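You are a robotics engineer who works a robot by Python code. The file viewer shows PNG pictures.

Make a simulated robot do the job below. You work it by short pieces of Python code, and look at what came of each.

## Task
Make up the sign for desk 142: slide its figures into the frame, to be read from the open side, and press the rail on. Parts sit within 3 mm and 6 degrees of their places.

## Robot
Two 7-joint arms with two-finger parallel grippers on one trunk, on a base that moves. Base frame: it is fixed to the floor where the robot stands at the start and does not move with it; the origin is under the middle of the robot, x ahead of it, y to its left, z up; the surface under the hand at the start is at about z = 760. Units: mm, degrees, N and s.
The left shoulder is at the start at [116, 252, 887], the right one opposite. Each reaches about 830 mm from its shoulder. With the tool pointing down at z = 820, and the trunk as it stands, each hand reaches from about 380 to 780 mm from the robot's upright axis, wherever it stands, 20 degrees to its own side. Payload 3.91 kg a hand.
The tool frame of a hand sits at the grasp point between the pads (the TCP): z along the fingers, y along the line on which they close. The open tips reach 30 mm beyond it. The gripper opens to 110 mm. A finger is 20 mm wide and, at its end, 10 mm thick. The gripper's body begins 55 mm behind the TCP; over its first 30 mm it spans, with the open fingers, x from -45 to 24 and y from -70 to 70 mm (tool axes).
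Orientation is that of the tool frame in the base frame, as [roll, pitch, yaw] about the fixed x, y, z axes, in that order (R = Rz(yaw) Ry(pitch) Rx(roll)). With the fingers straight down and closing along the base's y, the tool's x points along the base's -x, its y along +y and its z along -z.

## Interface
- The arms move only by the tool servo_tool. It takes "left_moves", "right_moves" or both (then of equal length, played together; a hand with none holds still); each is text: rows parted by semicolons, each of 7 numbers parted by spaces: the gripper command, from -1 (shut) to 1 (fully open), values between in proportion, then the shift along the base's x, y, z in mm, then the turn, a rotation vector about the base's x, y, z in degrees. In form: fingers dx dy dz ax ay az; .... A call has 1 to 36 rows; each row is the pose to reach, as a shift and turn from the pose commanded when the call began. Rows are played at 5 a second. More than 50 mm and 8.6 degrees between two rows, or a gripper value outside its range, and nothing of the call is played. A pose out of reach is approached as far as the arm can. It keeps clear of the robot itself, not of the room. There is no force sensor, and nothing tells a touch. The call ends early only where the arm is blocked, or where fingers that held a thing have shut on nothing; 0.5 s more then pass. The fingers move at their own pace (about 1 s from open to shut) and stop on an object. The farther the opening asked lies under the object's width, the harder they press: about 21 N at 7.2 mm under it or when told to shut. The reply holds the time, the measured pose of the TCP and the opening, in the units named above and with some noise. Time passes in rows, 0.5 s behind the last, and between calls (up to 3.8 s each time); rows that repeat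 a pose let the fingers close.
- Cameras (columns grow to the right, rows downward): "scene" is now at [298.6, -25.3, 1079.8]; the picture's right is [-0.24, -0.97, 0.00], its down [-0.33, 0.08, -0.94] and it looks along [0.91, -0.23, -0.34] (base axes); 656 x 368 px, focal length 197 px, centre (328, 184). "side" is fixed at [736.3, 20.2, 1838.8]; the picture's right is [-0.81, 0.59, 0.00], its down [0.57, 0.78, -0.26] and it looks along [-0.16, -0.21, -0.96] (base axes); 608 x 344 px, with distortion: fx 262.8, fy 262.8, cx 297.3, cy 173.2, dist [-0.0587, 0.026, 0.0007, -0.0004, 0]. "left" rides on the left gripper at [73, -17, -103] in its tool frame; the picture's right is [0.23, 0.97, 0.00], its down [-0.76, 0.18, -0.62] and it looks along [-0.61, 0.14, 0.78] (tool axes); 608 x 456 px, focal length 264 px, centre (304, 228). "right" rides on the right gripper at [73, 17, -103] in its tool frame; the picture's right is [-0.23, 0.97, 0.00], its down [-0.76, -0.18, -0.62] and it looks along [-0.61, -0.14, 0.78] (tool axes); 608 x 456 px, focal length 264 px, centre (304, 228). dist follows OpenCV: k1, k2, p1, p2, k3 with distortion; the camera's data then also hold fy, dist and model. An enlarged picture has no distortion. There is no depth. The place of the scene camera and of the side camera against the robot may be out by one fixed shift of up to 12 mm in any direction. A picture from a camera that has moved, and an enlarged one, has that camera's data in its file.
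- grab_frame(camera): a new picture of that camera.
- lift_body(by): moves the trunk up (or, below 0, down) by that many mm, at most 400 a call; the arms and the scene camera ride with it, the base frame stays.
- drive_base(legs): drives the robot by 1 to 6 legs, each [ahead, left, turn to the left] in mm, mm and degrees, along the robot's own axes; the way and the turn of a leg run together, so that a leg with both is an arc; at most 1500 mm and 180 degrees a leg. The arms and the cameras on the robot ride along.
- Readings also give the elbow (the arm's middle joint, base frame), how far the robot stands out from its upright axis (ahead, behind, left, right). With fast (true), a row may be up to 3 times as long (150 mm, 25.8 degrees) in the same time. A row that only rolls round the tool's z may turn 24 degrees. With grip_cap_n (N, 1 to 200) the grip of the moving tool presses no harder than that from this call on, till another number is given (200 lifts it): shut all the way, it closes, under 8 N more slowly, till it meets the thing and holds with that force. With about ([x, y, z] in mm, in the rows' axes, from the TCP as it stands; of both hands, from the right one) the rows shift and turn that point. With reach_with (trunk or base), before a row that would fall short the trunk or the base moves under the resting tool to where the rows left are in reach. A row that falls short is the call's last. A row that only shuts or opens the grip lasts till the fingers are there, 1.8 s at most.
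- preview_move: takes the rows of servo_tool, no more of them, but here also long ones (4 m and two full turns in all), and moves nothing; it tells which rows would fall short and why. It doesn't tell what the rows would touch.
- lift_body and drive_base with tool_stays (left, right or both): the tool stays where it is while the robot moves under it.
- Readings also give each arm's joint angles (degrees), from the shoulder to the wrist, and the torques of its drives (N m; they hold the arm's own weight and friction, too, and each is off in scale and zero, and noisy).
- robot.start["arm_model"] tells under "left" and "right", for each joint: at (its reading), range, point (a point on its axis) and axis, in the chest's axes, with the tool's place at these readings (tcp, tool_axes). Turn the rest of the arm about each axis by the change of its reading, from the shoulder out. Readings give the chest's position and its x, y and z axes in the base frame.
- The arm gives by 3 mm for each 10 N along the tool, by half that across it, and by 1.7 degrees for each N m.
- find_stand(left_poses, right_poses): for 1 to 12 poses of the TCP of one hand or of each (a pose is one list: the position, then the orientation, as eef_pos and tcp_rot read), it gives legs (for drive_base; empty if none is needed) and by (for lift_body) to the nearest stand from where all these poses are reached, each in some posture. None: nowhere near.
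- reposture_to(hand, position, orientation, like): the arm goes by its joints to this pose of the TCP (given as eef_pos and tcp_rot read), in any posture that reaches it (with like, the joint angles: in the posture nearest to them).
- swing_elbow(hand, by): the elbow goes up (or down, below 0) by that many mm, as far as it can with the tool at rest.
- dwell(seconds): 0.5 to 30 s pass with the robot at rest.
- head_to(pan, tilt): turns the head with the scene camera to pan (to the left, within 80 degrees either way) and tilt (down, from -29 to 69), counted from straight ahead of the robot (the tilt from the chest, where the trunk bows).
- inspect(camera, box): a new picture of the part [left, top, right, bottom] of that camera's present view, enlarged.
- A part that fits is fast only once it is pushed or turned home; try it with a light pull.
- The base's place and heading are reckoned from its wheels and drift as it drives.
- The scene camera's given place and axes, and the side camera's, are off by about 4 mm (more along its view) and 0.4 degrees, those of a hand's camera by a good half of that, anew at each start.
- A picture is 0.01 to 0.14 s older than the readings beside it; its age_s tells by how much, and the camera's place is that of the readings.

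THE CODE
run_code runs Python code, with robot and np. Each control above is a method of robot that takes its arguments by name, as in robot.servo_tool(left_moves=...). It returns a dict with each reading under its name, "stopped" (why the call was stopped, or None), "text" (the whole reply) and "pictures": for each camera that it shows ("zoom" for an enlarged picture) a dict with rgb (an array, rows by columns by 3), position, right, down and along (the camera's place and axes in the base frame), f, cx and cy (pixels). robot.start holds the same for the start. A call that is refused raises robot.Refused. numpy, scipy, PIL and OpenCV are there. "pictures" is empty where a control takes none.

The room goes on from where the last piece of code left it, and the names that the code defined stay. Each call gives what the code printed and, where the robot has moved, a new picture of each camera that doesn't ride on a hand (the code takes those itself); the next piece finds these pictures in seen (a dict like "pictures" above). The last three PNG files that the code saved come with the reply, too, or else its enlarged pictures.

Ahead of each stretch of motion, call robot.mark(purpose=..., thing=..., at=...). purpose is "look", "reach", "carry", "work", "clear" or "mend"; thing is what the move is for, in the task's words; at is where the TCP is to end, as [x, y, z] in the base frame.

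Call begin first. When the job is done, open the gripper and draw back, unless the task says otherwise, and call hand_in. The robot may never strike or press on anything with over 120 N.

Request:
begin()

```text
The code runs in /workdir/runs/start0.
time_s: 0.0
left_eef_pos: [430.9, 5.0, 1042.2]
left_tcp_rot: [-179.9, -0.1, 180.0]
left_finger_gap: 109.9
left_joint angles: [167.0, 8.6, -72.1, 80.1, -56.3, 115.2, -95.1]
left_joint torques: [10.51, 3.37, 5.32, -3.32, -0.12, 0.09, 0.01]
left_elbow: [383.7, 273.2, 1087.1]
right_eef_pos: [369.9, -465.9, 1056.8]
right_tcp_rot: [-180.0, 0.0, 180.0]
right_finger_gap: 110.1
right_joint angles: [52.6, 127.0, 20.1, 91.7, 131.9, -115.2, 14.8]
right_joint torques: [4.19, 9.8, 5.4, -3.55, 0.2, 0.29, 0.08]
right_elbow: [104.1, -510.6, 1097.2]
trunk travel left (down, up): [-151.0, 363.0]
robot x, y, heading: [0.3, -1.0, -0.0]
stands out: [482.0, 324.0, 345.0, 586.0]
chest position: [100.5, 0.0, 901.0]
chest axes: [[0.7442, 0.0, -0.6679], [0.0, 1.0, 0.0], [0.6679, 0.0, 0.7442]]
head pan, tilt: [-13.9, 20.1]
at 0 s; pictures: scene, side
```

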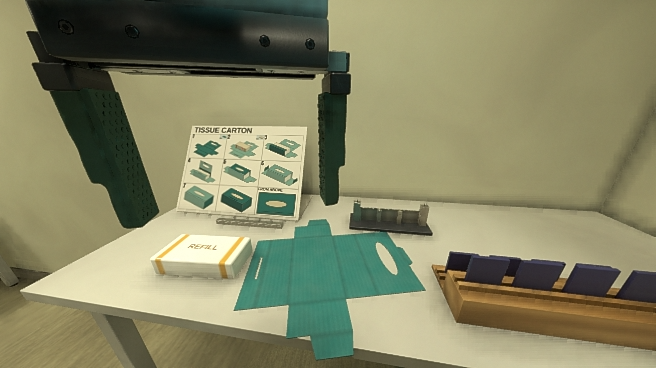

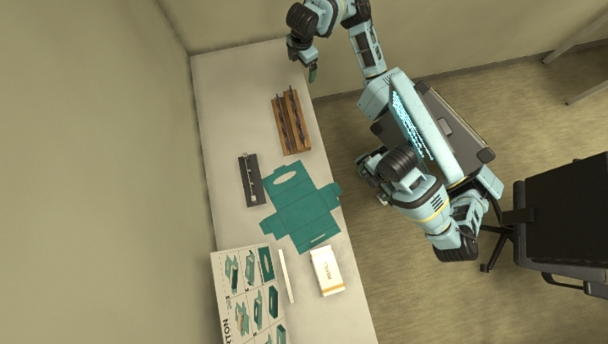

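```python
from PIL import Image
import json
print(robot.start.keys())
def save(p,name):
    Image.fromarray(np.asarray(p['rgb']).astype(np.uint8)).save(name)
def zoom(cam,box,name):
    r=robot.inspect(camera=cam,box=box)
    p=r['pictures']['zoom']
    save(p,name)
    return p
z1=zoom('scene',[335,180,445,250],'a.png')
z2=zoom('scene',[420,220,656,360],'b.png')
z3=zoom('side',[220,75,330,215],'c.png')
print({k:v for k,v in z1.items() if k!='rgb'}, z1['rgb'].shape)
print(robot.start['arm_model'])
```

```text
dict_keys(['stopped', 'text', 'time_s', 'left_eef_pos', 'left_tcp_rot', 'left_finger_gap', 'left_joint angles', 'left_joint torques', 'left_elbow', 'right_eef_pos', 'right_tcp_rot', 'right_finger_gap', 'right_joint angles', 'right_joint torques', 'right_elbow', 'trunk travel left (down, up)', 'robot x, y, heading', 'stands out', 'chest position', 'chest axes', 'head pan, tilt', 'pictures', 'arm_model'])
{'position': array([ 298.6,  -25.3, 1079.8]), 'right': array([-0.2401, -0.9708,  0.    ]), 'down': array([-0.3329,  0.0823, -0.9394]), 'along': array([ 0.9119, -0.2255, -0.3429]), 'f': 1037.3, 'cx': 2.1, 'cy': 21.0, 'age_s': 0.032} (368, 656, 3)
{'left': {'at': [166.97, 8.55, -72.12, 80.1, -56.29, 115.16, -95.05], 'range': [[-66.0, 170.0], [-23.0, 147.0], [-147.0, 147.0], [2.0, 144.0], [-164.0, 164.0], [-115.0, 115.0], [-172.0, 172.0]], 'point': [[20.0, 182.0, 0.0], [20.0, 252.0, 0.0], [42.3, 266.8, 96.2], [86.2, 273.3, 326.8], [72.0, 193.9, 390.6], [25.1, 5.5, 467.8], [61.8, 5.5, 426.9]], 'axis': [[0.0, -1.0, 0.0], [-0.9743, 0.0, 0.2254], [-0.2229, -0.1487, -0.9634], [0.9375, -0.3035, -0.1701], [0.2248, 0.9016, -0.3696], [0.7412, 0.088, 0.6655], [-0.6681, 0.0001, 0.7441]], 'slides': [False, False, False, False, False, False, False], 'tcp': [152.0, 5.5, 326.4], 'tool_axes':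 [[-0.7441, 0.0001, -0.6681], [0.0001, 1.0, 0.0], [0.6681, -0.0001, -0.7441]]}, 'right': {'at': [52.59, 127.05, 20.09, 91.72, 131.94, -115.17, 14.81], 'range': [[-66.0, 170.0], [-23.0, 147.0], [-147.0, 147.0], [2.0, 144.0], [-164.0, 164.0], [-115.0, 115.0], [-172.0, 172.0]], 'point': [[20.0, -182.0, 0.0], [20.0, -252.0, 0.0], [-27.8, -331.7, 36.5], [-128.7, -511.4, 149.2], [-106.7, -512.5, 249.6], [-30.0, -464.2, 437.8], [6.8, -464.3, 396.9]], 'axis': [[0.0, -1.0, 0.0], [-0.6075, 0.0, -0.7943], [-0.4786, -0.7981, 0.366], [-0.8041, 0.5658, 0.1825], [0.3669, 0.2308, 0.9012], [0.1895, -0.967, 0.1705], [0.6683, -0.0003, -0.7439]], 'slides': [False, False, False, False, False, False, False], 'tcp': [97.0, -464.3, 296.5], 'tool_axes': [[-0.7439, 0.0007, -0.6683], [0.0007, 1.0, 0.0003], [0.6683, -0.0003, -0.7439]]}}
at 0 s; pictures: a.png, b.png, c.png
```

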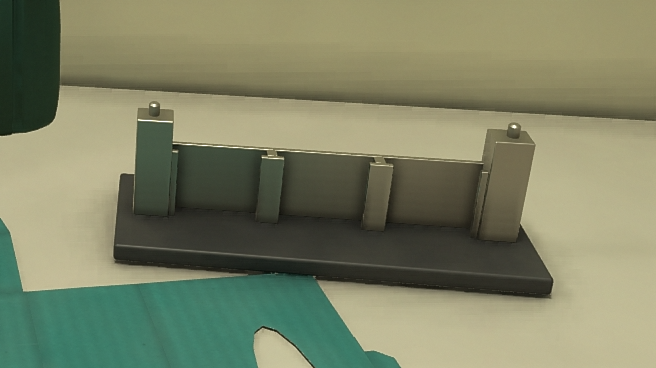

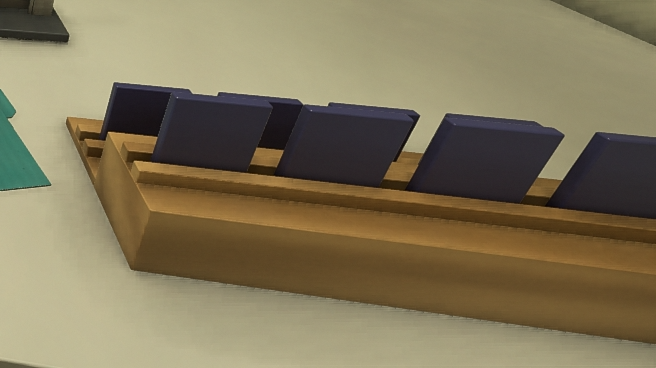

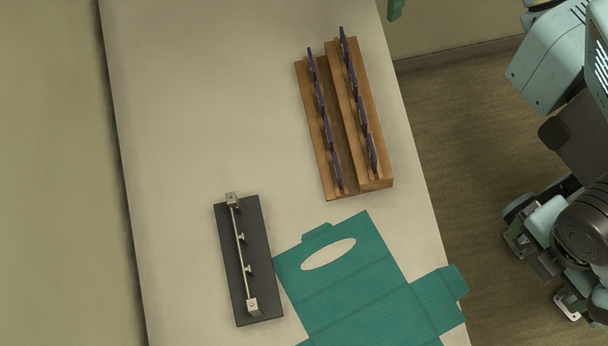

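```python
z4=zoom('scene',[210,200,290,245],'a.png')
z5=zoom('side',[262,82,322,160],'b.png')
z6=zoom('side',[225,148,280,212],'c.png')
for z in (z4,z5,z6): print({k:v for k,v in z.items() if k!='rgb'}, z['rgb'].shape)
```

```text
{'position': array([ 298.6,  -25.3, 1079.8]), 'right': array([-0.2401, -0.9708,  0.    ]), 'down': array([-0.3329,  0.0823, -0.9394]), 'along': array([ 0.9119, -0.2255, -0.3429]), 'f': 1613.6, 'cx': 965.9, 'cy': -130.8, 'age_s': 0.032} (368, 656, 3)
{'position': array([ 736.3,   20.2, 1838.8]), 'right': array([-0.8092,  0.5875,  0.    ]), 'down': array([ 0.5665,  0.7803, -0.2648]), 'along': array([-0.1556, -0.2143, -0.9643]), 'f': 1153.4, 'cx': 327.3, 'cy': 403.3, 'age_s': 0.032} (346, 608, 3)
{'position': array([ 736.3,   20.2, 1838.8]), 'right': array([-0.8092,  0.5875,  0.    ]), 'down': array([ 0.5665,  0.7803, -0.2648]), 'along': array([-0.1556, -0.2143, -0.9643]), 'f': 1412.8, 'cx': 545.5, 'cy': 136.1, 'age_s': 0.032} (346, 608, 3)
at 0 s; pictures: a.png, b.png, c.png
```

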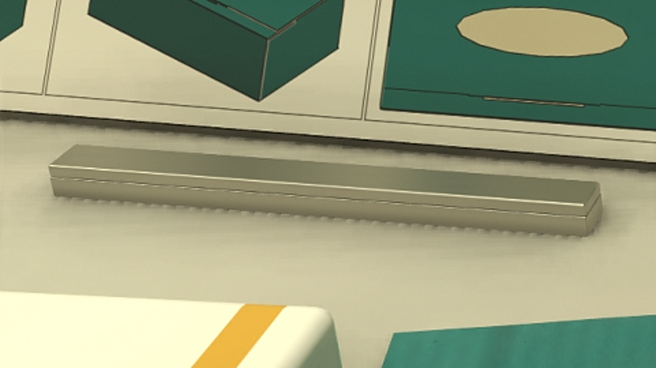

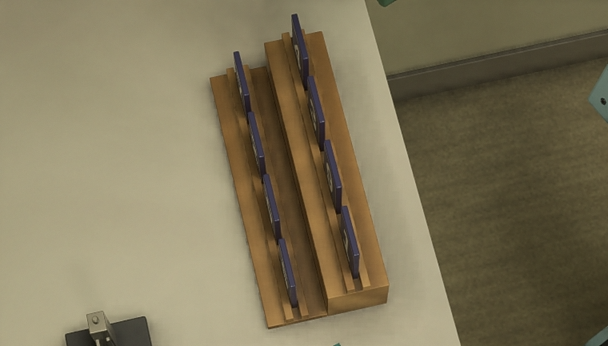

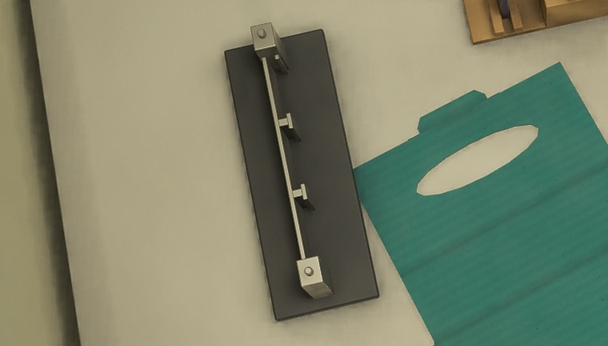

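```python
z7=zoom('side',[258,245,312,308],'a.png')
def grab(cam,name):
    r=robot.grab_frame(camera=cam)
    p=r['pictures'][cam]
    save(p,name)
    return p
gl=grab('left','b.png'); gr=grab('right','c.png')
for z in (z7,gl,gr): print({k:v for k,v in z.items() if k!='rgb'}, z['rgb'].shape)
```

```text
{'position': array([ 736.3,   20.2, 1838.8]), 'right': array([-0.8092,  0.5875,  0.    ]), 'down': array([ 0.5665,  0.7803, -0.2648]), 'along': array([-0.1556, -0.2143, -0.9643]), 'f': 1405.4, 'cx': 370.3, 'cy': -385.3, 'age_s': 0.032} (346, 608, 3)
{'position': array([ 359.7,  -10.9, 1144. ]), 'right': array([-0.2269,  0.974 ,  0.0013]), 'down': array([0.7614, 0.1765, 0.6238]), 'along': array([ 0.6072,  0.1425, -0.7816]), 'f': 263.6, 'cx': 304.0, 'cy': 228.0, 'age_s': 0.024} (456, 608, 3)
{'position': array([ 296.8, -446.9, 1157.6]), 'right': array([2.290e-01, 9.735e-01, 3.000e-04]), 'down': array([ 0.7608, -0.1792,  0.6237]), 'along': array([ 0.6073, -0.1425, -0.7816]), 'f': 263.6, 'cx': 304.0, 'cy': 228.0, 'age_s': 0.043} (456, 608, 3)
at 0 s; pictures: a.png, b.png, c.png
```

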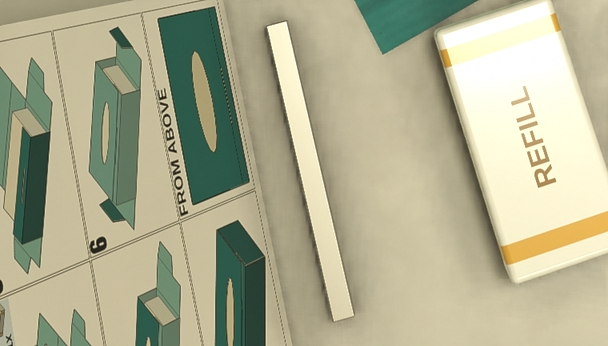

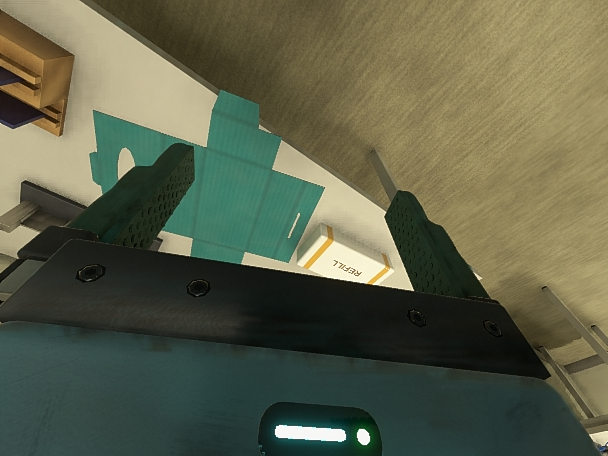

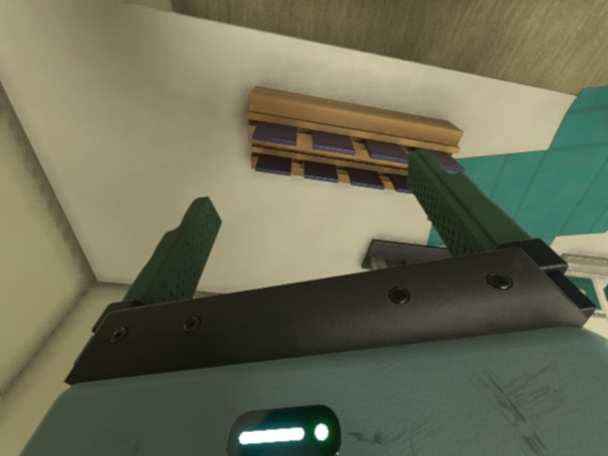

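```python
zA=zoom('side',[272,84,306,110],'a.png')
zB=zoom('side',[274,104,308,130],'b.png')
zC=zoom('side',[278,126,312,152],'c.png')
for z in (zA,zB,zC): print({k:v for k,v in z.items() if k in('f','cx','cy')}, z['rgb'].shape)
```

```text
{'f': 3434.3, 'cx': 413.3, 'cy': 1174.5} (346, 608, 3)
{'f': 3456.6, 'cx': 387.3, 'cy': 914.8} (346, 608, 3)
{'f': 3479.0, 'cx': 334.3, 'cy': 625.8} (346, 608, 3)
at 0 s; pictures: a.png, b.png, c.png
```

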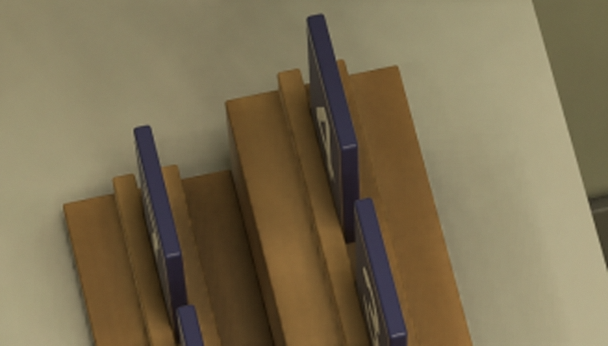

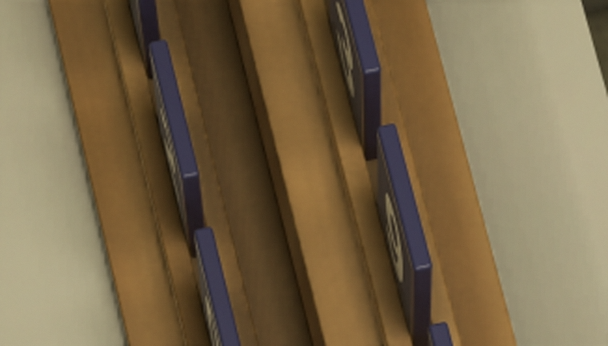

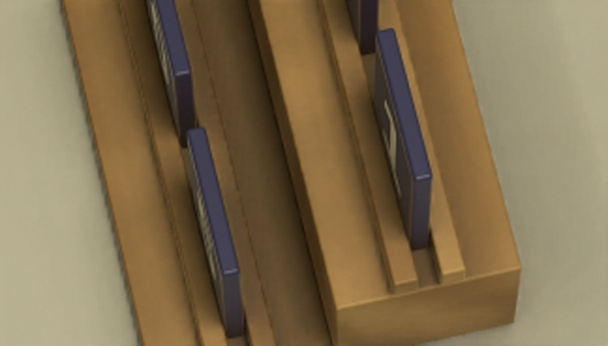

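```python
np.set_printoptions(precision=1,suppress=True)
def ray(p,u,v):
    d=np.array(p['along'])+np.array(p['right'])*(u-p['cx'])/p['f']+np.array(p['down'])*(v-p['cy'])/p['f']
    return np.array(p['position'],float),d/np.linalg.norm(d)
def onz(p,u,v,z):
    o,d=ray(p,u,v); return o+d*(z-o[2])/d[2]
def tri(*obs):
    A=np.zeros((3,3));b=np.zeros(3);rs=[]
    for p,u,v in obs:
        o,d=ray(p,u,v);M=np.eye(3)-np.outer(d,d);A+=M;b+=M@o;rs.append((o,M))
    x=np.linalg.solve(A,b)
    return x,[round(float(np.linalg.norm(M@(x-o))),1) for o,M in rs]
def proj(p,X):
    d=np.asarray(X,float)-np.array(p['position'])
    z=d@np.array(p['along'])
    return np.stack([p['cx']+p['f']*(d@np.array(p['right']))/z,p['cy']+p['f']*(d@np.array(p['down']))/z],-1)
print('pinL',tri((z1,154,103),(z6,309,270)))
print('pinR',tri((z1,514,125),(z6,261,33)))
print('base FL',tri((z1,114,246),(z6,378,296)))
print('base FR',tri((z1,552,280),(z6,323,29)))
print('rail',tri((z4,49,164),(z7,354,316)),tri((z4,585,205),(z7,287,22)),tri((z4,598,182),(z7,267,25)),tri((z4,76,145),(z7,333,321)))
print('rack top near-left corner',tri((z2,150,210),(zC,520,267)))
print('rack bottom near-left corner',tri((z2,132,268),(zC,514,321)))
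print('tile N1 top',tri((z2,171,95),(zC,430,176)),tri((z2,272,106),(zC,394,30)))
print('tile N2 top',tri((z2,309,109),(zB,430,264)),tri((z2,413,120),(zB,395,125)))
print('tile F1 top',tri((z2,114,85),(zC,238,270)),tri((z2,191,92),(zC,204,128)))
```

```text
pinL (array([ 769. , -221.7,  848.8]), [3.2, 3.2])
pinR (array([ 699.5, -389.8,  849.1]), [2.2, 2.2])
base FL (array([ 740.2, -191.1,  783.1]), [3.6, 3.6])
base FR (array([ 656. , -389.6,  785.7]), [1.8, 1.8])
rail (array([869.1, 177.3, 782.4]), [5.2, 5.2]) (array([793.8,  -8.5, 783.1]), [5.4, 5.4]) (array([806.6, -14.3, 783.9]), [4.4, 4.4]) (array([882.6, 171.6, 781.9]), [5.0, 5.0])
rack top near-left corner (array([ 457. , -266. ,  823.5]), [1.0, 1.0])
rack bottom near-left corner (array([ 456.9, -265.5,  778. ]), [1.5, 1.5])
tile N1 top (array([ 477.6, -287.8,  880.1]), [0.2, 0.2]) (array([ 457.8, -332.7,  879.9]), [0.5, 0.5])
tile N2 top (array([ 451. , -350.8,  879.9]), [0.2, 0.2]) (array([ 432. , -395. ,  879.6]), [0.1, 0.1])
tile F1 top (array([ 532.1, -311.3,  839.3]), [0.6, 0.6]) (array([ 513.3, -355.6,  839.7]), [0.7, 0.7])
at 0 s; pictures: none, as the robot has not moved
```

```python
rA=zoom('right',[240,70,360,190],'a.png')
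rB=zoom('right',[350,90,480,200],'b.png')
lA=zoom('left',[0,30,130,150],'c.png')
for z in (rA,rB,lA): print({k:v for k,v in z.items() if k!='rgb'}, z['rgb'].shape)
```

```text
{'position': array([ 296.8, -446.9, 1157.6]), 'right': array([0.2, 1. , 0. ]), 'down': array([ 0.8, -0.2,  0.6]), 'along': array([ 0.6, -0.1, -0.8]), 'f': 1001.8, 'cx': 319.2, 'cy': 600.4, 'age_s': 0.043} (456, 608, 3)
{'position': array([ 296.8, -446.9, 1157.6]), 'right': array([0.2, 1. , 0. ]), 'down': array([ 0.8, -0.2,  0.6]), 'along': array([ 0.6, -0.1, -0.8]), 'f': 1092.9, 'cx': -156.1, 'cy': 572.1, 'age_s': 0.043} (456, 608, 3)
{'position': array([ 359.7,  -10.9, 1144. ]), 'right': array([-0.2,  1. ,  0. ]), 'down': array([0.8, 0.2, 0.6]), 'along': array([ 0.6,  0.1, -0.8]), 'f': 1001.8, 'cx': 1155.2, 'cy': 752.4, 'age_s': 0.024} (456, 608, 3)
at 0 s; pictures: a.png, b.png, c.png
```

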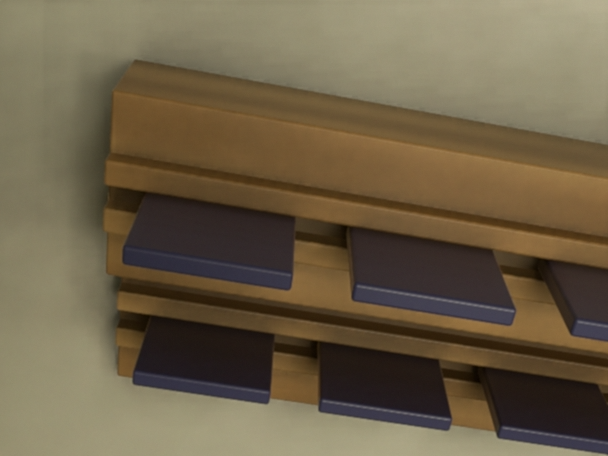

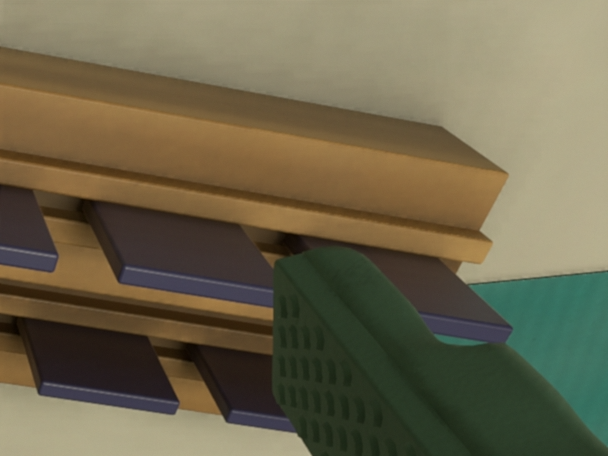

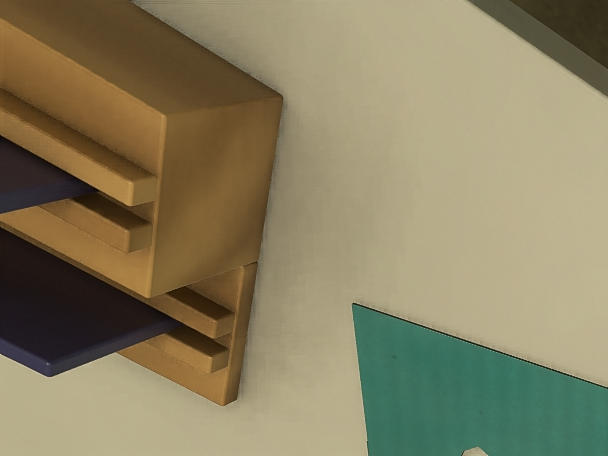

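```python
print('rack top corner',tri((rB,508,174),(lA,164,115)))
print('rack bottom corner',tri((rB,442,126),(lA,283,96)))
rC=zoom('right',[355,225,455,285],'a.png')
lB=zoom('left',[0,165,100,245],'b.png')
rD=zoom('right',[535,235,608,290],'c.png')
```

```text
rack top corner (array([ 456.7, -271.8,  814.2]), [0.1, 0.1])
rack bottom corner (array([ 456.7, -271.6,  765.7]), [0.2, 0.2])
at 0 s; pictures: a.png, b.png, c.png
```

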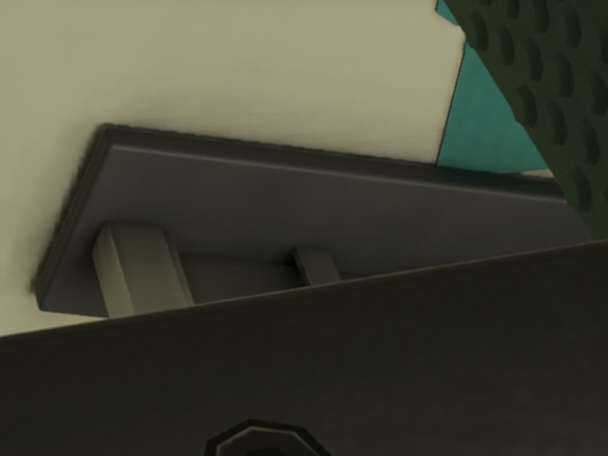

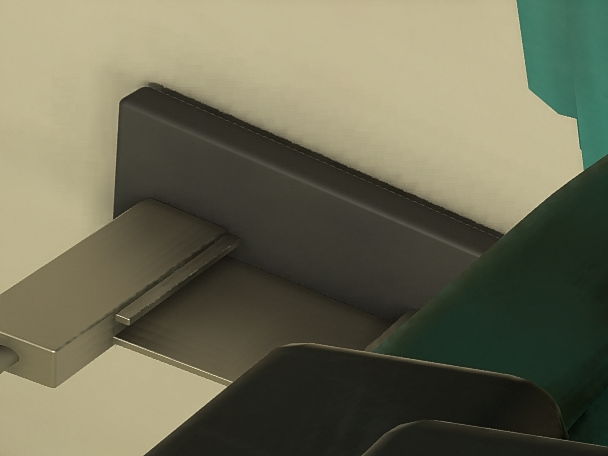

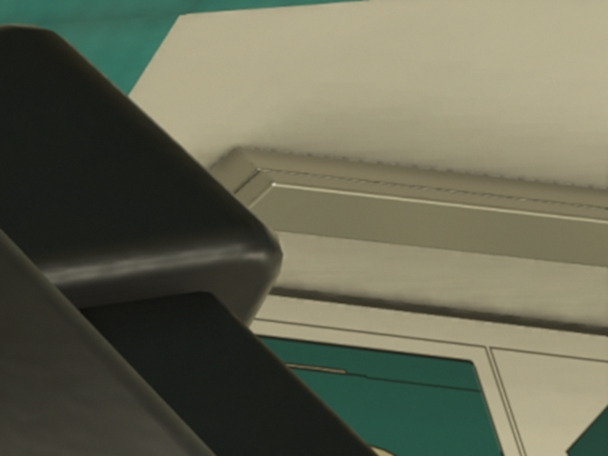

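```python
import cv2
def zavg(cam,box,n=6):
    acc=None
    for i in range(n):
        p=robot.inspect(camera=cam,box=box)['pictures']['zoom']
        a=np.asarray(p['rgb']).astype(np.float32)
        acc=a if acc is None else acc+a
    p=dict(p);p['rgb']=acc/n
    return p
def warp(p,O,U,V,w,h,s=4,interp=cv2.INTER_CUBIC):
    uu,vv=np.meshgrid(np.arange(int(w*s))/s,np.arange(int(h*s))/s)
    X=np.asarray(O)+uu[...,None]*np.asarray(U)+vv[...,None]*np.asarray(V)
    q=proj(p,X).astype(np.float32)
    return cv2.remap(np.asarray(p['rgb']).astype(np.float32),q[...,0],q[...,1],interp)
# face-side top corners (left end(+y), right end(-y))
T={'N1':(onz(zC,415,178,880),onz(zC,377,32,880)),
   'N2':(onz(zB,415,267,880),onz(zB,378,127,880)),
   'N3':(onz(zA,391,335,880),onz(zA,355,201,880)),
   'N4':(onz(zA,342,148,880),onz(zA,307,18,880)),
   'F1':(onz(zC,223,273,840),onz(zC,188,130,840)),
   'F3':(onz(zB,183,175,840),onz(zB,150,43,840)),
   'F4':(onz(zA,166,255,840),onz(zA,134,128,840))}
T['F2']=((T['F1'][0]+T['F3'][0])/2,(T['F1'][1]+T['F3'][1])/2)
for k in T: print(k,T[k],np.linalg.norm(T[k][0]-T[k][1]))
sp=robot.start['pictures']['side']
ims={}
for k in T:
    a,b=T[k]; c=(a+b)/2-[0,0,20]
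    q=proj(dict(sp),c)
    p=zavg('side',[q[0]-16,q[1]-9,q[0]+16,q[1]+9+1],4)
    U=(a-b)/np.linalg.norm(a-b)
    ims[k]=warp(p,b-U*3+[0,0,5],U,[0,0,-1],55,60,4)
out=np.vstack([np.hstack([ims[r+str(i)] for i in (4,3,2,1)]) for r in 'NF'])
Image.fromarray(np.clip(out*1.8,0,255).astype(np.uint8)).save('a.png')
```

```text
N1 (array([ 481.4, -290.2,  880. ]), array([ 462.8, -334.8,  880. ])) 48.35357547411114
N2 (array([ 455.1, -352.8,  880. ]), array([ 436.6, -397.4,  880. ])) 48.29514924917789
N3 (array([ 428.5, -415.6,  880. ]), array([ 410.2, -460.1,  880. ])) 48.130734718644746
N4 (array([ 402.5, -477.8,  880. ]), array([ 384.3, -522.4,  880. ])) 48.22432005632402
F1 (array([ 536.9, -312.5,  840. ]), array([ 518.2, -357.3,  840. ])) 48.5823906002512
F3 (array([ 484.3, -437.6,  840. ]), array([ 466. , -482.2,  840. ])) 48.17850170156888
F4 (array([ 457.9, -500.2,  840. ]), array([ 439.7, -544.8,  840. ])) 48.16105555754973
F2 (array([ 510.6, -375. ,  840. ]), array([ 492.1, -419.7,  840. ])) 48.38032972987935
at 0 s; pictures: a.png
```

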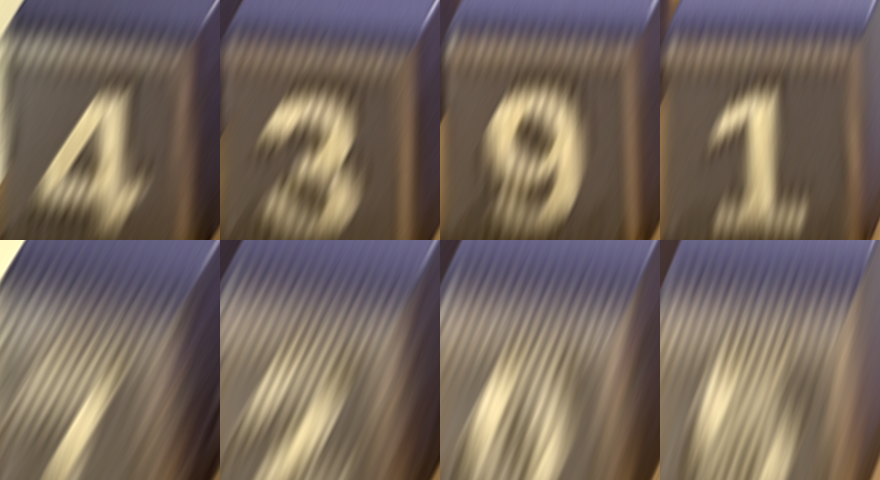

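```python
from scipy.spatial.transform import Rotation as Rot
from scipy.optimize import least_squares
print('base FR',tri((rC,111,146),(lB,121,101)))
print('post bottom',tri((rC,104,224),(lB,149,198)))
sc=robot.start['pictures']['scene']
print('table edge',onz(sc,20,292,765),onz(sc,440,364,765),onz(gr,180,11,765),onz(gr,578,94,765))
u=np.array([0.385,0.923,0]);n=np.array([0.923,-0.385,0])
yA=180-112.6; yB=180+67.4-360
P=lambda x,y,z,yaw:[x,y,z,180,0,yaw]
for ya,yb in ((yA,yB),(yB,yA)):
    rp=[P(470,-318,890,ya),P(470,-318,940,ya),P(390,-505,890,ya),P(390,-505,950,ya),P(472,-465,850,ya),P(754,-262,905,yb),P(714,-360,905,yb),P(754,-262,848,yb)]
    try:
        r=robot.find_stand(right_poses=rp); print(r['text'])
        r=robot.find_stand(right_poses=rp,left_poses=[P(838,75,797,ya),P(734,-311,880,ya)]); print(r['text'])
        r=robot.find_stand(right_poses=rp+[P(838,75,797,yb),P(734,-311,880,yb)]); print(r['text'])
    except Exception as e: print('E',e)
```

```text
base FR (array([ 655.3, -394.2,  777.9]), [0.4, 0.4])
post bottom (array([ 688.2, -398.9,  778.7]), [0.2, 0.2])
table edge [704.3 465.  765. ] [ 422.4 -209.3  765. ] [ 258.4 -584.2  765. ] [ 460.7 -103.6  765. ]
legs: [[150.0, 0.0, 0.0]]
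by: 0.0
legs: [[300.0, 0.0, 0.0], [0.0, 0.0, -30.0]]
by: 0.0
legs: [[300.0, 150.0, 0.0]]
by: 0.0
legs: [[150.0, 0.0, 0.0]]
by: 0.0
legs: [[300.0, 0.0, 0.0], [0.0, 0.0, -30.0]]
by: 0.0
legs: [[300.0, 150.0, 0.0]]
by: 0.0
at 0 s; pictures: scene, side
```

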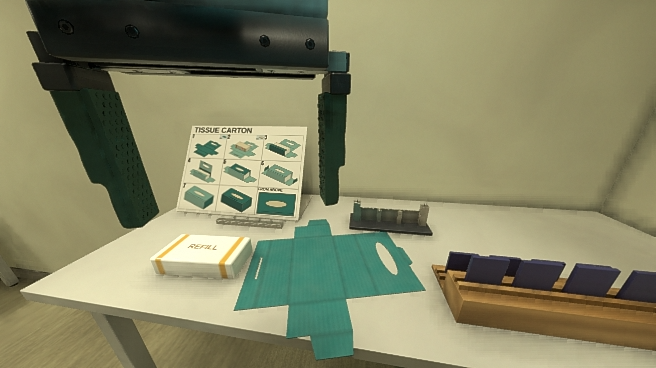

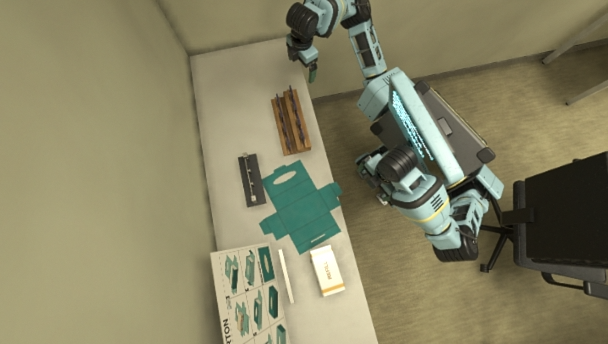

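```python
AM=robot.start['arm_model']
def rodr(a,t):
    K=np.array([[0,-a[2],a[1]],[a[2],0,-a[0]],[-a[1],a[0],0]])
    return np.eye(3)+np.sin(t)*K+(1-np.cos(t))*K@K
AMn={h:dict(at=np.array(AM[h]['at']),P=np.array(AM[h]['point']),A=np.array([np.array(a)/np.linalg.norm(a) for a in AM[h]['axis']]),tcp=np.array(AM[h]['tcp']),T=np.array(AM[h]['tool_axes']),rng=np.array(AM[h]['range'])) for h in AM}
def fk(h,q,allp=False):
    m=AMn[h];R=np.eye(3);t=np.zeros(3);ps=[];ax=[]
    for i in range(7):
        ps.append(R@m['P'][i]+t);ax.append(R@m['A'][i])
        Ri=rodr(m['A'][i],np.radians(q[i]-m['at'][i]))
        t=t+R@(m['P'][i]-Ri@m['P'][i]);R=R@Ri
    p=R@m['tcp']+t;Rt=R@m['T'].T
    return (p,Rt,np.array(ps),np.array(ax)) if allp else (p,Rt)
C0=np.array(robot.start['chest position']);CA=np.array(robot.start['chest axes']).T
for h in('left','right'):
    p,R,ps,ax=fk(h,AM[h]['at'],True);print(C0+CA@p,np.round(CA@R,2).tolist());print(C0+ps@CA.T)
def Rz(a): return Rot.from_euler('z',a,degrees=True).as_matrix()
def Rdown(yaw): return Rot.from_euler('xyz',[180,0,yaw],degrees=True).as_matrix()
def ik(h,p,R,q0,it=60,marg=2):
    m=AMn[h];q=np.array(q0,float);lo=m['rng'][:,0]+marg;hi=m['rng'][:,1]-marg
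    for k in range(it):
        pp,RR,ps,ax=fk(h,q,True)
        e=np.r_[p-pp,200*Rot.from_matrix(R@RR.T).as_rotvec()]
        if np.linalg.norm(e)<0.2:break
        J=np.vstack([np.cross(ax,pp-ps).T,200*ax.T])
        w=np.ones(7)
        for _ in range(3):
            Jw=J*w
            dq=np.degrees(Jw.T@np.linalg.solve(Jw@Jw.T+100*np.eye(6),e))*w
            bad=((q<=lo+1e-6)&(dq<0))|((q>=hi-1e-6)&(dq>0))
            if not bad.any():break
            w[bad]=0
        dq*=min(1,15/max(1e-9,np.abs(dq).max()))
        q=np.clip(q+dq,lo,hi)
    return q,np.linalg.norm(e)
def tochest(p,R,stand,C=C0,A=CA):
    Rb=Rz(stand[2]);pl=Rb.T@(np.array(p,float)-[stand[0],stand[1],0])
    return A.T@(pl-C),A.T@Rb.T@R
def simpath(h,wps,stand,q0,verbose=True,C=C0,A=CA):
    q=np.array(q0,float);worst=0
    for a,b in zip(wps[:-1],wps[1:]):
        a=np.array(a,float);b=np.array(b,float)
        N=int(max(np.linalg.norm(b[:3]-a[:3])/40,abs(b[3]-a[3])/10))+1;w=0
        for s in np.linspace(0,1,N+1)[1:]:
            x=a+(b-a)*s
            q,e=ik(h,*tochest(x[:3],Rdown(x[3]),stand,C,A),q);w=max(w,e)
        worst=max(worst,w)
        if verbose:
            el=Rz(stand[2])@(C+A@fk(h,q,True)[2][3])+[stand[0],stand[1],0]
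            print(b,'q',np.round(q),'err %.1f/%.1f'%(e,w),'elbow',np.round(el))
    return q,worst
for stand in [(150,0,0),(170,0,-10),(150,30,-22)]:
  for rot in (-112.6,67.4):
    ya=180+rot; yb=ya+(180 if rot<0 else -180)
    s=Rz(stand[2])@np.array([370,-466,1057])+[stand[0],stand[1],0]
    print('stand',stand,rot)
    simpath('right',[[*s,180+stand[2]],[470,-318,890,ya],[754,-262,905,yb],[754,-262,848,yb],[390,-505,950,ya],[390,-505,890,ya],[734,-311,905,yb],[472,-465,850,ya],[714,-360,905,yb]],stand,AM['right']['at'])
  s=Rz(stand[2])@np.array([431,5,1042])+[stand[0],stand[1],0]
  for rot in (-112.6,67.4):
    print(' left',rot)
    simpath('left',[[*s,180+stand[2]],[838,75,797,180+rot],[734,-311,900,180+rot],[734,-311,865,180+rot]],stand,AM['left']['at'])
```

```text
0.0, -0.0, -1.0]]
[[ 115.4  182.   887.6]
 [ 115.4  252.   887.6]
 [ 196.2  266.8  944.3]
 [ 382.9  273.3 1086.6]
 [ 415.   193.9 1143.6]
 [ 431.6    5.5 1232.4]
 [ 431.6    5.5 1177.4]]
[ 370.7 -464.3 1056.9] [[-1.0, 0.0, 0.0], [0.0, 1.0, -0.0], [-0.0, -0.0, -1.0]]
[[ 115.4 -182.   887.6]
 [ 115.4 -252.   887.6]
 [ 104.2 -331.7  946.7]
 [ 104.4 -511.4 1098. ]
 [ 187.8 -512.5 1158. ]
 [ 370.6 -464.2 1246.8]
 [ 370.7 -464.3 1191.8]]
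stand (150, 0, 0) -112.6
[ 470.  -318.   890.    67.4] q [ 63. 145.   2. 138. 146. -72. 140.] err 0.0/0.1 elbow [ 197. -442. 1154.]
[ 754.  -262.   905.   247.4] q [ -7. 145.  59.  79. 123. -92. -31.] err 0.0/0.0 elbow [ 491. -422. 1066.]
[ 754.  -262.   848.   247.4] q [-10. 143.  57.  85. 120. -86. -29.] err 0.0/0.0 elbow [ 497. -433. 1047.]
[ 390.  -505.   950.    67.4] q [ 102.  127.  -26.  119.  127. -113.  122.] err 0.0/0.1 elbow [ 113. -525. 1006.]
[ 390.  -505.   890.    67.4] q [ 109.  128.  -40.  127.  121. -106.  122.] err 0.0/0.0 elbow [  98. -525.  983.]
[ 734.  -311.   905.   247.4] q [  0. 140.  50.  84. 125. -90. -36.] err 0.0/0.2 elbow [ 458. -449. 1076.]
[ 472.  -465.   850.    67.4] q [ 85. 122. -28. 128. 119. -90. 132.] err 0.0/0.0 elbow [ 174. -543. 1024.]
[ 714.  -360.   905.   247.4] q [  4. 133.  47.  87. 123. -92. -40.] err 0.0/0.1 elbow [ 431. -480. 1067.]
stand (150, 0, 0) 67.4
[ 470.  -318.   890.   247.4] q [ 49. 113.  29. 138. 132. -95. -13.] err 0.0/0.1 elbow [ 274. -552. 1034.]
[ 754.  -262.   905.    67.4] q [ -7. 145.  59.  79. 123. -92. 149.] err 0.1/0.1 elbow [ 491. -422. 1066.]
[ 754.  -262.   848.    67.4] q [-10. 143.  57.  85. 120. -86. 151.] err 0.0/0.0 elbow [ 497. -433. 1047.]
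[ 390.  -505.   950.   247.4] q [ 103.  127.  -26.  119.  127. -113.  -58.] err 0.0/0.1 elbow [ 114. -526. 1004.]
[ 390.  -505.   890.   247.4] q [ 110.  128.  -40.  127.  121. -106.  -58.] err 0.0/0.0 elbow [  98. -526.  981.]
[ 734.  -311.   905.    67.4] q [  7. 145.  38.  84. 133. -84. 139.] err 0.0/0.0 elbow [ 448. -428. 1105.]
[ 472.  -465.   850.   247.4] q [  97.  112.  -33.  128.  115. -100.  -43.] err 0.0/0.1 elbow [ 188. -566.  972.]
[ 714.  -360.   905.    67.4] q [ 15. 145.  23.  87. 139. -80. 130.] err 0.0/0.2 elbow [ 416. -433. 1125.]
 left -112.6
[838.   75.  797.   67.4] q [ 168.   12. -140.  102. -113.   31. -170.] err 167.5/194.5 elbow [ 545.  302. 1063.]
[ 734.  -311.   900.    67.4] q [ 156.  -21.  -92.   61.  -91.   72. -170.] err 187.5/283.7 elbow [ 540.  105. 1008.]
[ 734.  -311.   865.    67.4] q [ 151.  -21.  -86.   51.  -99.   77. -170.] err 220.7/220.7 elbow [548. 105. 987.]
 left 67.4
[838.   75.  797.  247.4] q [144.   6. -96.  49. -78.  95. -70.] err 0.1/0.1 elbow [592. 260. 956.]
[ 734.  -311.   900.   247.4] q [158. -21. -96.  40. -64.  75. -39.] err 134.4/134.4 elbow [ 536.  105. 1017.]
[ 734.  -311.   865.   247.4] q [155. -21. -99.  43. -64.  73. -39.] err 127.6/127.6 elbow [ 544.  105. 1000.]
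stand (170, 0, -10) -112.6
[ 470.  -318.   890.    67.4] q [ 49. 145.  19. 134. 147. -69. 142.] err 0.0/0.0 elbow [ 204. -448. 1167.]
[ 754.  -262.   905.   247.4] q [ -28.  145.   94.   80.  105. -101.  -22.] err 60.5/60.5 elbow [ 478. -479.  990.]
[ 754.  -262.   848.   247.4] q [-34. 145.  94.  84. 101. -98. -21.] err 48.4/54.0 elbow [ 487. -481.  962.]
[ 390.  -505.   950.    67.4] q [  86.  114.   -7.  119.  127. -113.  128.] err 0.0/26.4 elbow [ 118. -557. 1003.]
[ 390.  -505.   890.    67.4] q [  98.  113.  -25.  127.  121. -107.  129.] err 0.0/0.0 elbow [ 104. -560.  977.]
[ 734.  -311.   905.   247.4] q [ -29.  145.   96.   79.  103. -107.  -28.] err 17.8/17.8 elbow [ 479. -479.  987.]
[ 472.  -465.   850.    67.4] q [ -14.   94.   86.  127.  111. -112.  147.] err 0.0/0.0 elbow [ 225. -601.  914.]
[ 714.  -360.   905.   247.4] q [ -27.  140.   94.   81.  104. -109.  -33.] err 0.0/0.0 elbow [ 460. -499.  987.]
stand (170, 0, -10) 67.4
[ 470.  -318.   890.   247.4] q [ 34. 126.  41. 134. 135. -84. -20.] err 0.0/0.0 elbow [ 247. -531. 1093.]
[ 754.  -262.   905.    67.4] q [ -28.  145.   94.   80.  105. -101.  158.] err 60.4/60.4 elbow [ 478. -479.  990.]
[ 754.  -262.   848.    67.4] q [-34. 145.  94.  84. 101. -98. 159.] err 48.3/53.9 elbow [ 487. -481.  962.]
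[ 390.  -505.   950.   247.4] q [  86.  114.   -7.  119.  127. -113.  -52.] err 0.0/26.3 elbow [ 118. -557. 1003.]
[ 390.  -505.   890.   247.4] q [  98.  113.  -25.  127.  121. -107.  -51.] err 0.0/0.0 elbow [ 104. -560.  977.]
[ 734.  -311.   905.    67.4] q [ -22.  145.   85.   79.  110. -102.  150.] err 17.7/17.7 elbow [ 468. -477. 1013.]
[ 472.  -465.   850.   247.4] q [ -28.   94.  100.  127.  110. -113.  -32.] err 0.2/0.2 elbow [ 227. -601.  910.]
[ 714.  -360.   905.    67.4] q [ -22.  140.   86.   81.  108. -105.  146.] err 0.0/0.2 elbow [ 453. -497. 1005.]
 left -112.6
[838.   75.  797.   67.4] q [ 168.   29. -131.  114. -106.   55. -170.] err 158.0/179.8 elbow [ 604.  323. 1050.]
[ 734.  -311.   900.    67.4] q [ 141.   -5.  -70.   57.  -95.   98. -170.] err 222.1/222.1 elbow [636. 116. 949.]
[ 734.  -311.   865.    67.4] q [ 140.   -3.  -74.   59.  -96.   95. -170.] err 227.9/227.9 elbow [640. 125. 943.]
 left 67.4
[838.   75.  797.  247.4] q [146.  29. -96.  76. -78.  94. -57.] err 0.0/0.0 elbow [643. 312. 960.]
[ 734.  -311.   900.   247.4] q [157. -21. -94.  35. -67.  89. -42.] err 63.6/63.6 elbow [ 571.   36. 1011.]
[ 734.  -311.   865.   247.4] q [154. -21. -97.  36. -67.  87. -41.] err 60.4/60.4 elbow [578.  35. 995.]
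stand (150, 30, -22) -112.6
[ 470.  -318.   890.    67.4] q [ 24. 145.  41. 121. 140. -73. 142.] err 0.1/0.1 elbow [ 200. -451. 1150.]
[ 754.  -262.   905.   247.4] q [-31. 145.  95.  77. 101. -91. -22.] err 184.4/184.4 elbow [ 356. -504.  978.]
[ 754.  -262.   848.   247.4] q [-36. 145.  95.  80.  97. -89. -21.] err 176.2/179.8 elbow [ 362. -507.  951.]
[ 390.  -505.   950.    67.4] q [  17.  110.   59.  108.  119. -113.  129.] err 0.1/152.6 elbow [ 116. -556. 1006.]
[ 390.  -505.   890.    67.4] q [  14.  105.   56.  115.  114. -108.  130.] err 0.0/0.0 elbow [ 106. -564.  975.]
[ 734.  -311.   905.   247.4] q [-21. 145.  80.  76. 111. -87. -31.] err 138.6/138.6 elbow [ 342. -499. 1014.]
[ 472.  -465.   850.    67.4] q [ -18.  115.   81.  112.  109. -102.  139.] err 0.0/122.0 elbow [ 191. -570.  967.]
[ 714.  -360.   905.   247.4] q [-22. 145.  80.  73. 110. -92. -38.] err 101.2/101.2 elbow [ 343. -499. 1012.]
stand (150, 30, -22) 67.4
[ 470.  -318.   890.   247.4] q [ 17. 140.  49. 121. 134. -78. -32.] err 0.0/0.0 elbow [ 210. -479. 1123.]
[ 754.  -262.   905.    67.4] q [-30. 145.  96.  77. 101. -91. 158.] err 184.0/184.0 elbow [ 356. -504.  978.]
[ 754.  -262.   848.    67.4] q [-36. 145.  96.  80.  97. -89. 159.] err 176.2/179.8 elbow [ 362. -507.  951.]
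[ 390.  -505.   950.   247.4] q [  17.  110.   59.  108.  119. -113.  -51.] err 0.1/152.8 elbow [ 116. -556. 1006.]
[ 390.  -505.   890.   247.4] q [  14.  105.   56.  115.  114. -108.  -50.] err 0.0/0.0 elbow [ 106. -564.  975.]
[ 734.  -311.   905.    67.4] q [-33. 145. 100.  76.  98. -97. 151.] err 140.1/140.1 elbow [ 358. -505.  969.]
[ 472.  -465.   850.   247.4] q [ -33.  115.   99.  112.  105. -108.  -39.] err 0.0/123.5 elbow [ 203. -575.  936.]
[ 714.  -360.   905.    67.4] q [-31. 145.  96.  72. 100. -99. 144.] err 102.7/102.7 elbow [ 356. -504.  978.]
 left -112.6
[838.   75.  797.   67.4] q [ 168.   43. -129.  117. -103.   68. -170.] err 155.3/155.3 elbow [ 635.  332. 1025.]
[ 734.  -311.   900.    67.4] q [ 142.    6.  -74.   62.  -93.   98. -170.] err 187.6/187.6 elbow [656. 101. 957.]
[ 734.  -311.   865.    67.4] q [ 139.    8.  -74.   63.  -96.   97. -170.] err 204.5/204.5 elbow [663. 112. 939.]
 left 67.4
[838.   75.  797.  247.4] q [147.  45. -97.  84. -80.  95. -52.] err 0.0/0.0 elbow [662. 326. 952.]
[ 734.  -311.   900.   247.4] q [153. -15. -92.  22. -73. 101. -46.] err 73.7/73.7 elbow [ 578.    2. 1000.]
[ 734.  -311.   865.   247.4] q [150. -16. -94.  22. -74.  99. -47.] err 76.6/76.6 elbow [581.  -3. 983.]
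at 0 s; pictures: none, as the robot has not moved
```

```python
import time
t0=time.time()
res=[]
for sx in (140,180,220):
  for sy in (-100,-60,-20):
    for hd in (-8,0,8):
        stand=(sx,sy,hd)
        s=Rz(hd)@np.array([370,-466,1057])+[sx,sy,0]
        ya,yb=67.4,247.4
        q,w1=simpath('right',[[*s,180+hd],[470,-318,930,ya],[470,-318,890,ya],[754,-262,905,yb],[390,-505,925,ya],[390,-505,890,ya],[734,-311,905,yb],[472,-465,850,ya]],stand,AM['right']['at'],False)
        s=Rz(hd)@np.array([431,5,1042])+[sx,sy,0]
        q,w2=simpath('left',[[*s,180+hd],[838,75,797,yb],[734,-311,895,yb]],stand,AM['left']['at'],False)
        res.append((stand,round(w1),round(w2)))
        print(res[-1])
print(time.time()-t0)
```

```text
((140, -100, -8), 138, 18)
((140, -100, 0), 56, 58)
((140, -100, 8), 2, 98)
((140, -60, -8), 108, 42)
((140, -60, 0), 25, 82)
((140, -60, 8), 1, 142)
((140, -20, -8), 81, 69)
((140, -20, 0), 0, 118)
((140, -20, 8), 0, 309)
((180, -100, -8), 110, 2)
((180, -100, 0), 29, 45)
((180, -100, 8), 24, 87)
((180, -60, -8), 78, 29)
((180, -60, 0), 5, 74)
((180, -60, 8), 23, 122)
((180, -20, -8), 47, 58)
((180, -20, 0), 2, 107)
((180, -20, 8), 17, 142)
((220, -100, -8), 79, 0)
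((220, -100, 0), 27, 33)
((220, -100, 8), 45, 94)
((220, -60, -8), 50, 20)
((220, -60, 0), 28, 71)
((220, -60, 8), 44, 130)
((220, -20, -8), 19, 52)
((220, -20, 0), 24, 96)
((220, -20, 8), 39, 161)
6.098222732543945
at 0 s; pictures: none, as the robot has not moved
```

```python
def Rof(rot): return Rot.from_euler('xyz',rot,degrees=True).as_matrix()
def prev(h,wps,stand,p0,yaw0):
    rows=[];last=np.r_[p0,yaw0]
    for w in wps:
        pl=Rz(stand[2]).T@(np.array(w[:3],float)-[stand[0],stand[1],0]);cur=np.r_[pl,w[3]-stand[2]]
        N=int(abs(cur[3]-last[3])/95)+1
        for s in np.linspace(0,1,N+1)[1:]:
            x=last+(cur-last)*s
            rows.append('0 %.1f %.1f %.1f 0 0 %.1f'%(*(x[:3]-p0),x[3]-yaw0))
        last=cur
    try:
        r=robot.preview_move(**{h+'_moves':';'.join(rows)});return r['text']
    except robot.Refused as e: return 'REF '+str(e)
ya,yb=67.4,247.4
p0=np.array(robot.start['right_eef_pos'])
for stand in [(100,20,0),(120,20,0),(140,20,0),(120,0,0),(120,40,0)]:
    print(stand,prev('right',[[470,-318,930,ya],[470,-318,890,ya],[470,-318,925,ya],[754,-262,915,yb],[754,-262,848,yb],[754,-262,915,yb],[390,-505,935,ya],[390,-505,890,ya],[390,-505,955,ya],[734,-311,915,yb],[472,-465,915,ya],[472,-465,850,ya],[472,-465,915,ya],[714,-360,915,yb]],stand,p0,180))
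p0=np.array(robot.start['left_eef_pos'])
for stand in [(200,-80,-15),(200,-60,-20),(180,-100,-15),(220,-100,-10)]:
    print(stand,prev('left',[[838,75,860,yb],[838,75,797,yb],[838,75,860,yb],[734,-311,895,yb],[734,-311,860,yb]],stand,p0,180))
```

```text
(100, 20, 0) right hand would fall short: row 6, 8 (row 6: joint 2 at its end (1 is at the shoulder); short by 6.0 mm and 4.0 degrees; another posture of the arm reaches the last pose; with reach_with the robot looks for a place from which the rows are in reach)
(120, 20, 0) every row is in reach
(140, 20, 0) every row is in reach
(120, 0, 0) every row is in reach
(120, 40, 0) every row is in reach
(200, -80, -15) every row is in reach
(200, -60, -20) every row is in reach
(180, -100, -15) every row is in reach
(220, -100, -10) left hand would fall short: row 4, 5 (row 4: the arm would meet the robot's body; short by 8.0 mm and 0.0 degrees; the last pose is in reach with the trunk moved by 100.0 mm; with reach_with the robot looks for a place from which the rows are in reach)
at 0 s; pictures: scene, side
```

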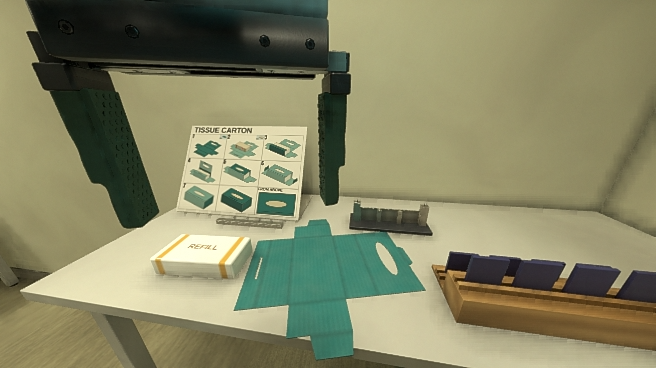

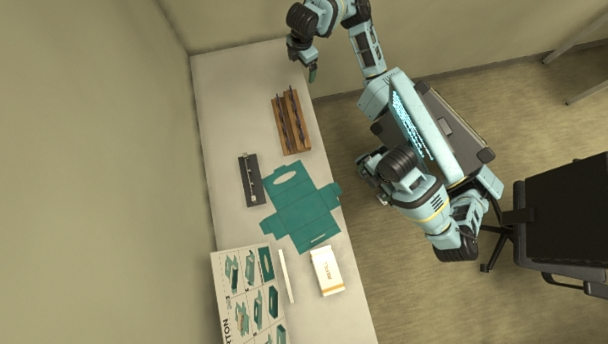

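```python
sF1=zavg('side',[228,150,264,172]);save(sF1,'a.png')
sF2=zavg('side',[232,168,268,190]);save(sF2,'b.png')
sF3=zavg('side',[236,184,272,206]);save(sF3,'c.png')
```

```text
at 0 s; pictures: a.png, b.png, c.png
```

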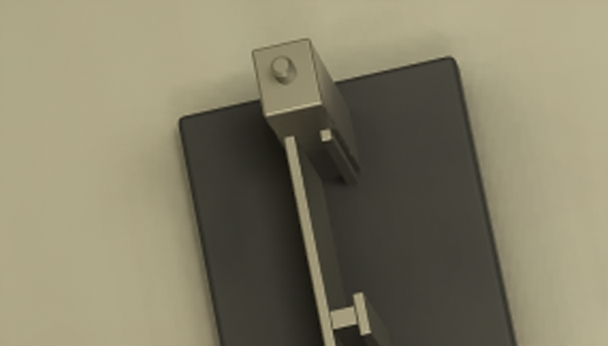

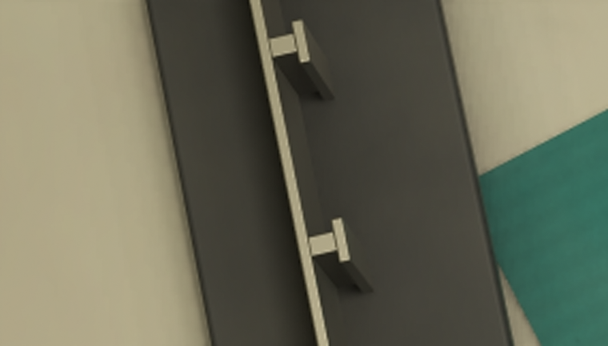

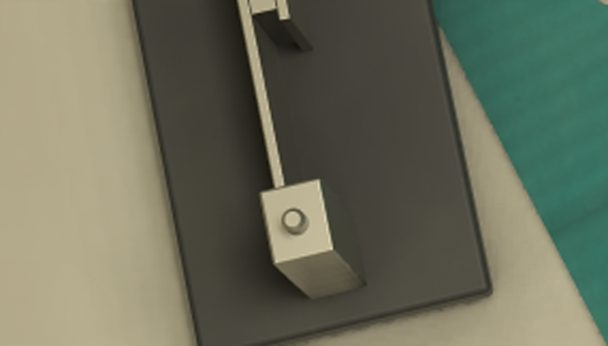

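```python
cF1=zavg('scene',[345,194,399,225]);save(cF1,'a.png')
cF2=zavg('scene',[385,198,439,229]);save(cF2,'b.png')
lF=zavg('left',[0,185,60,235]);save(lF,'c.png')
```

```text
at 0 s; pictures: a.png, b.png, c.png
```

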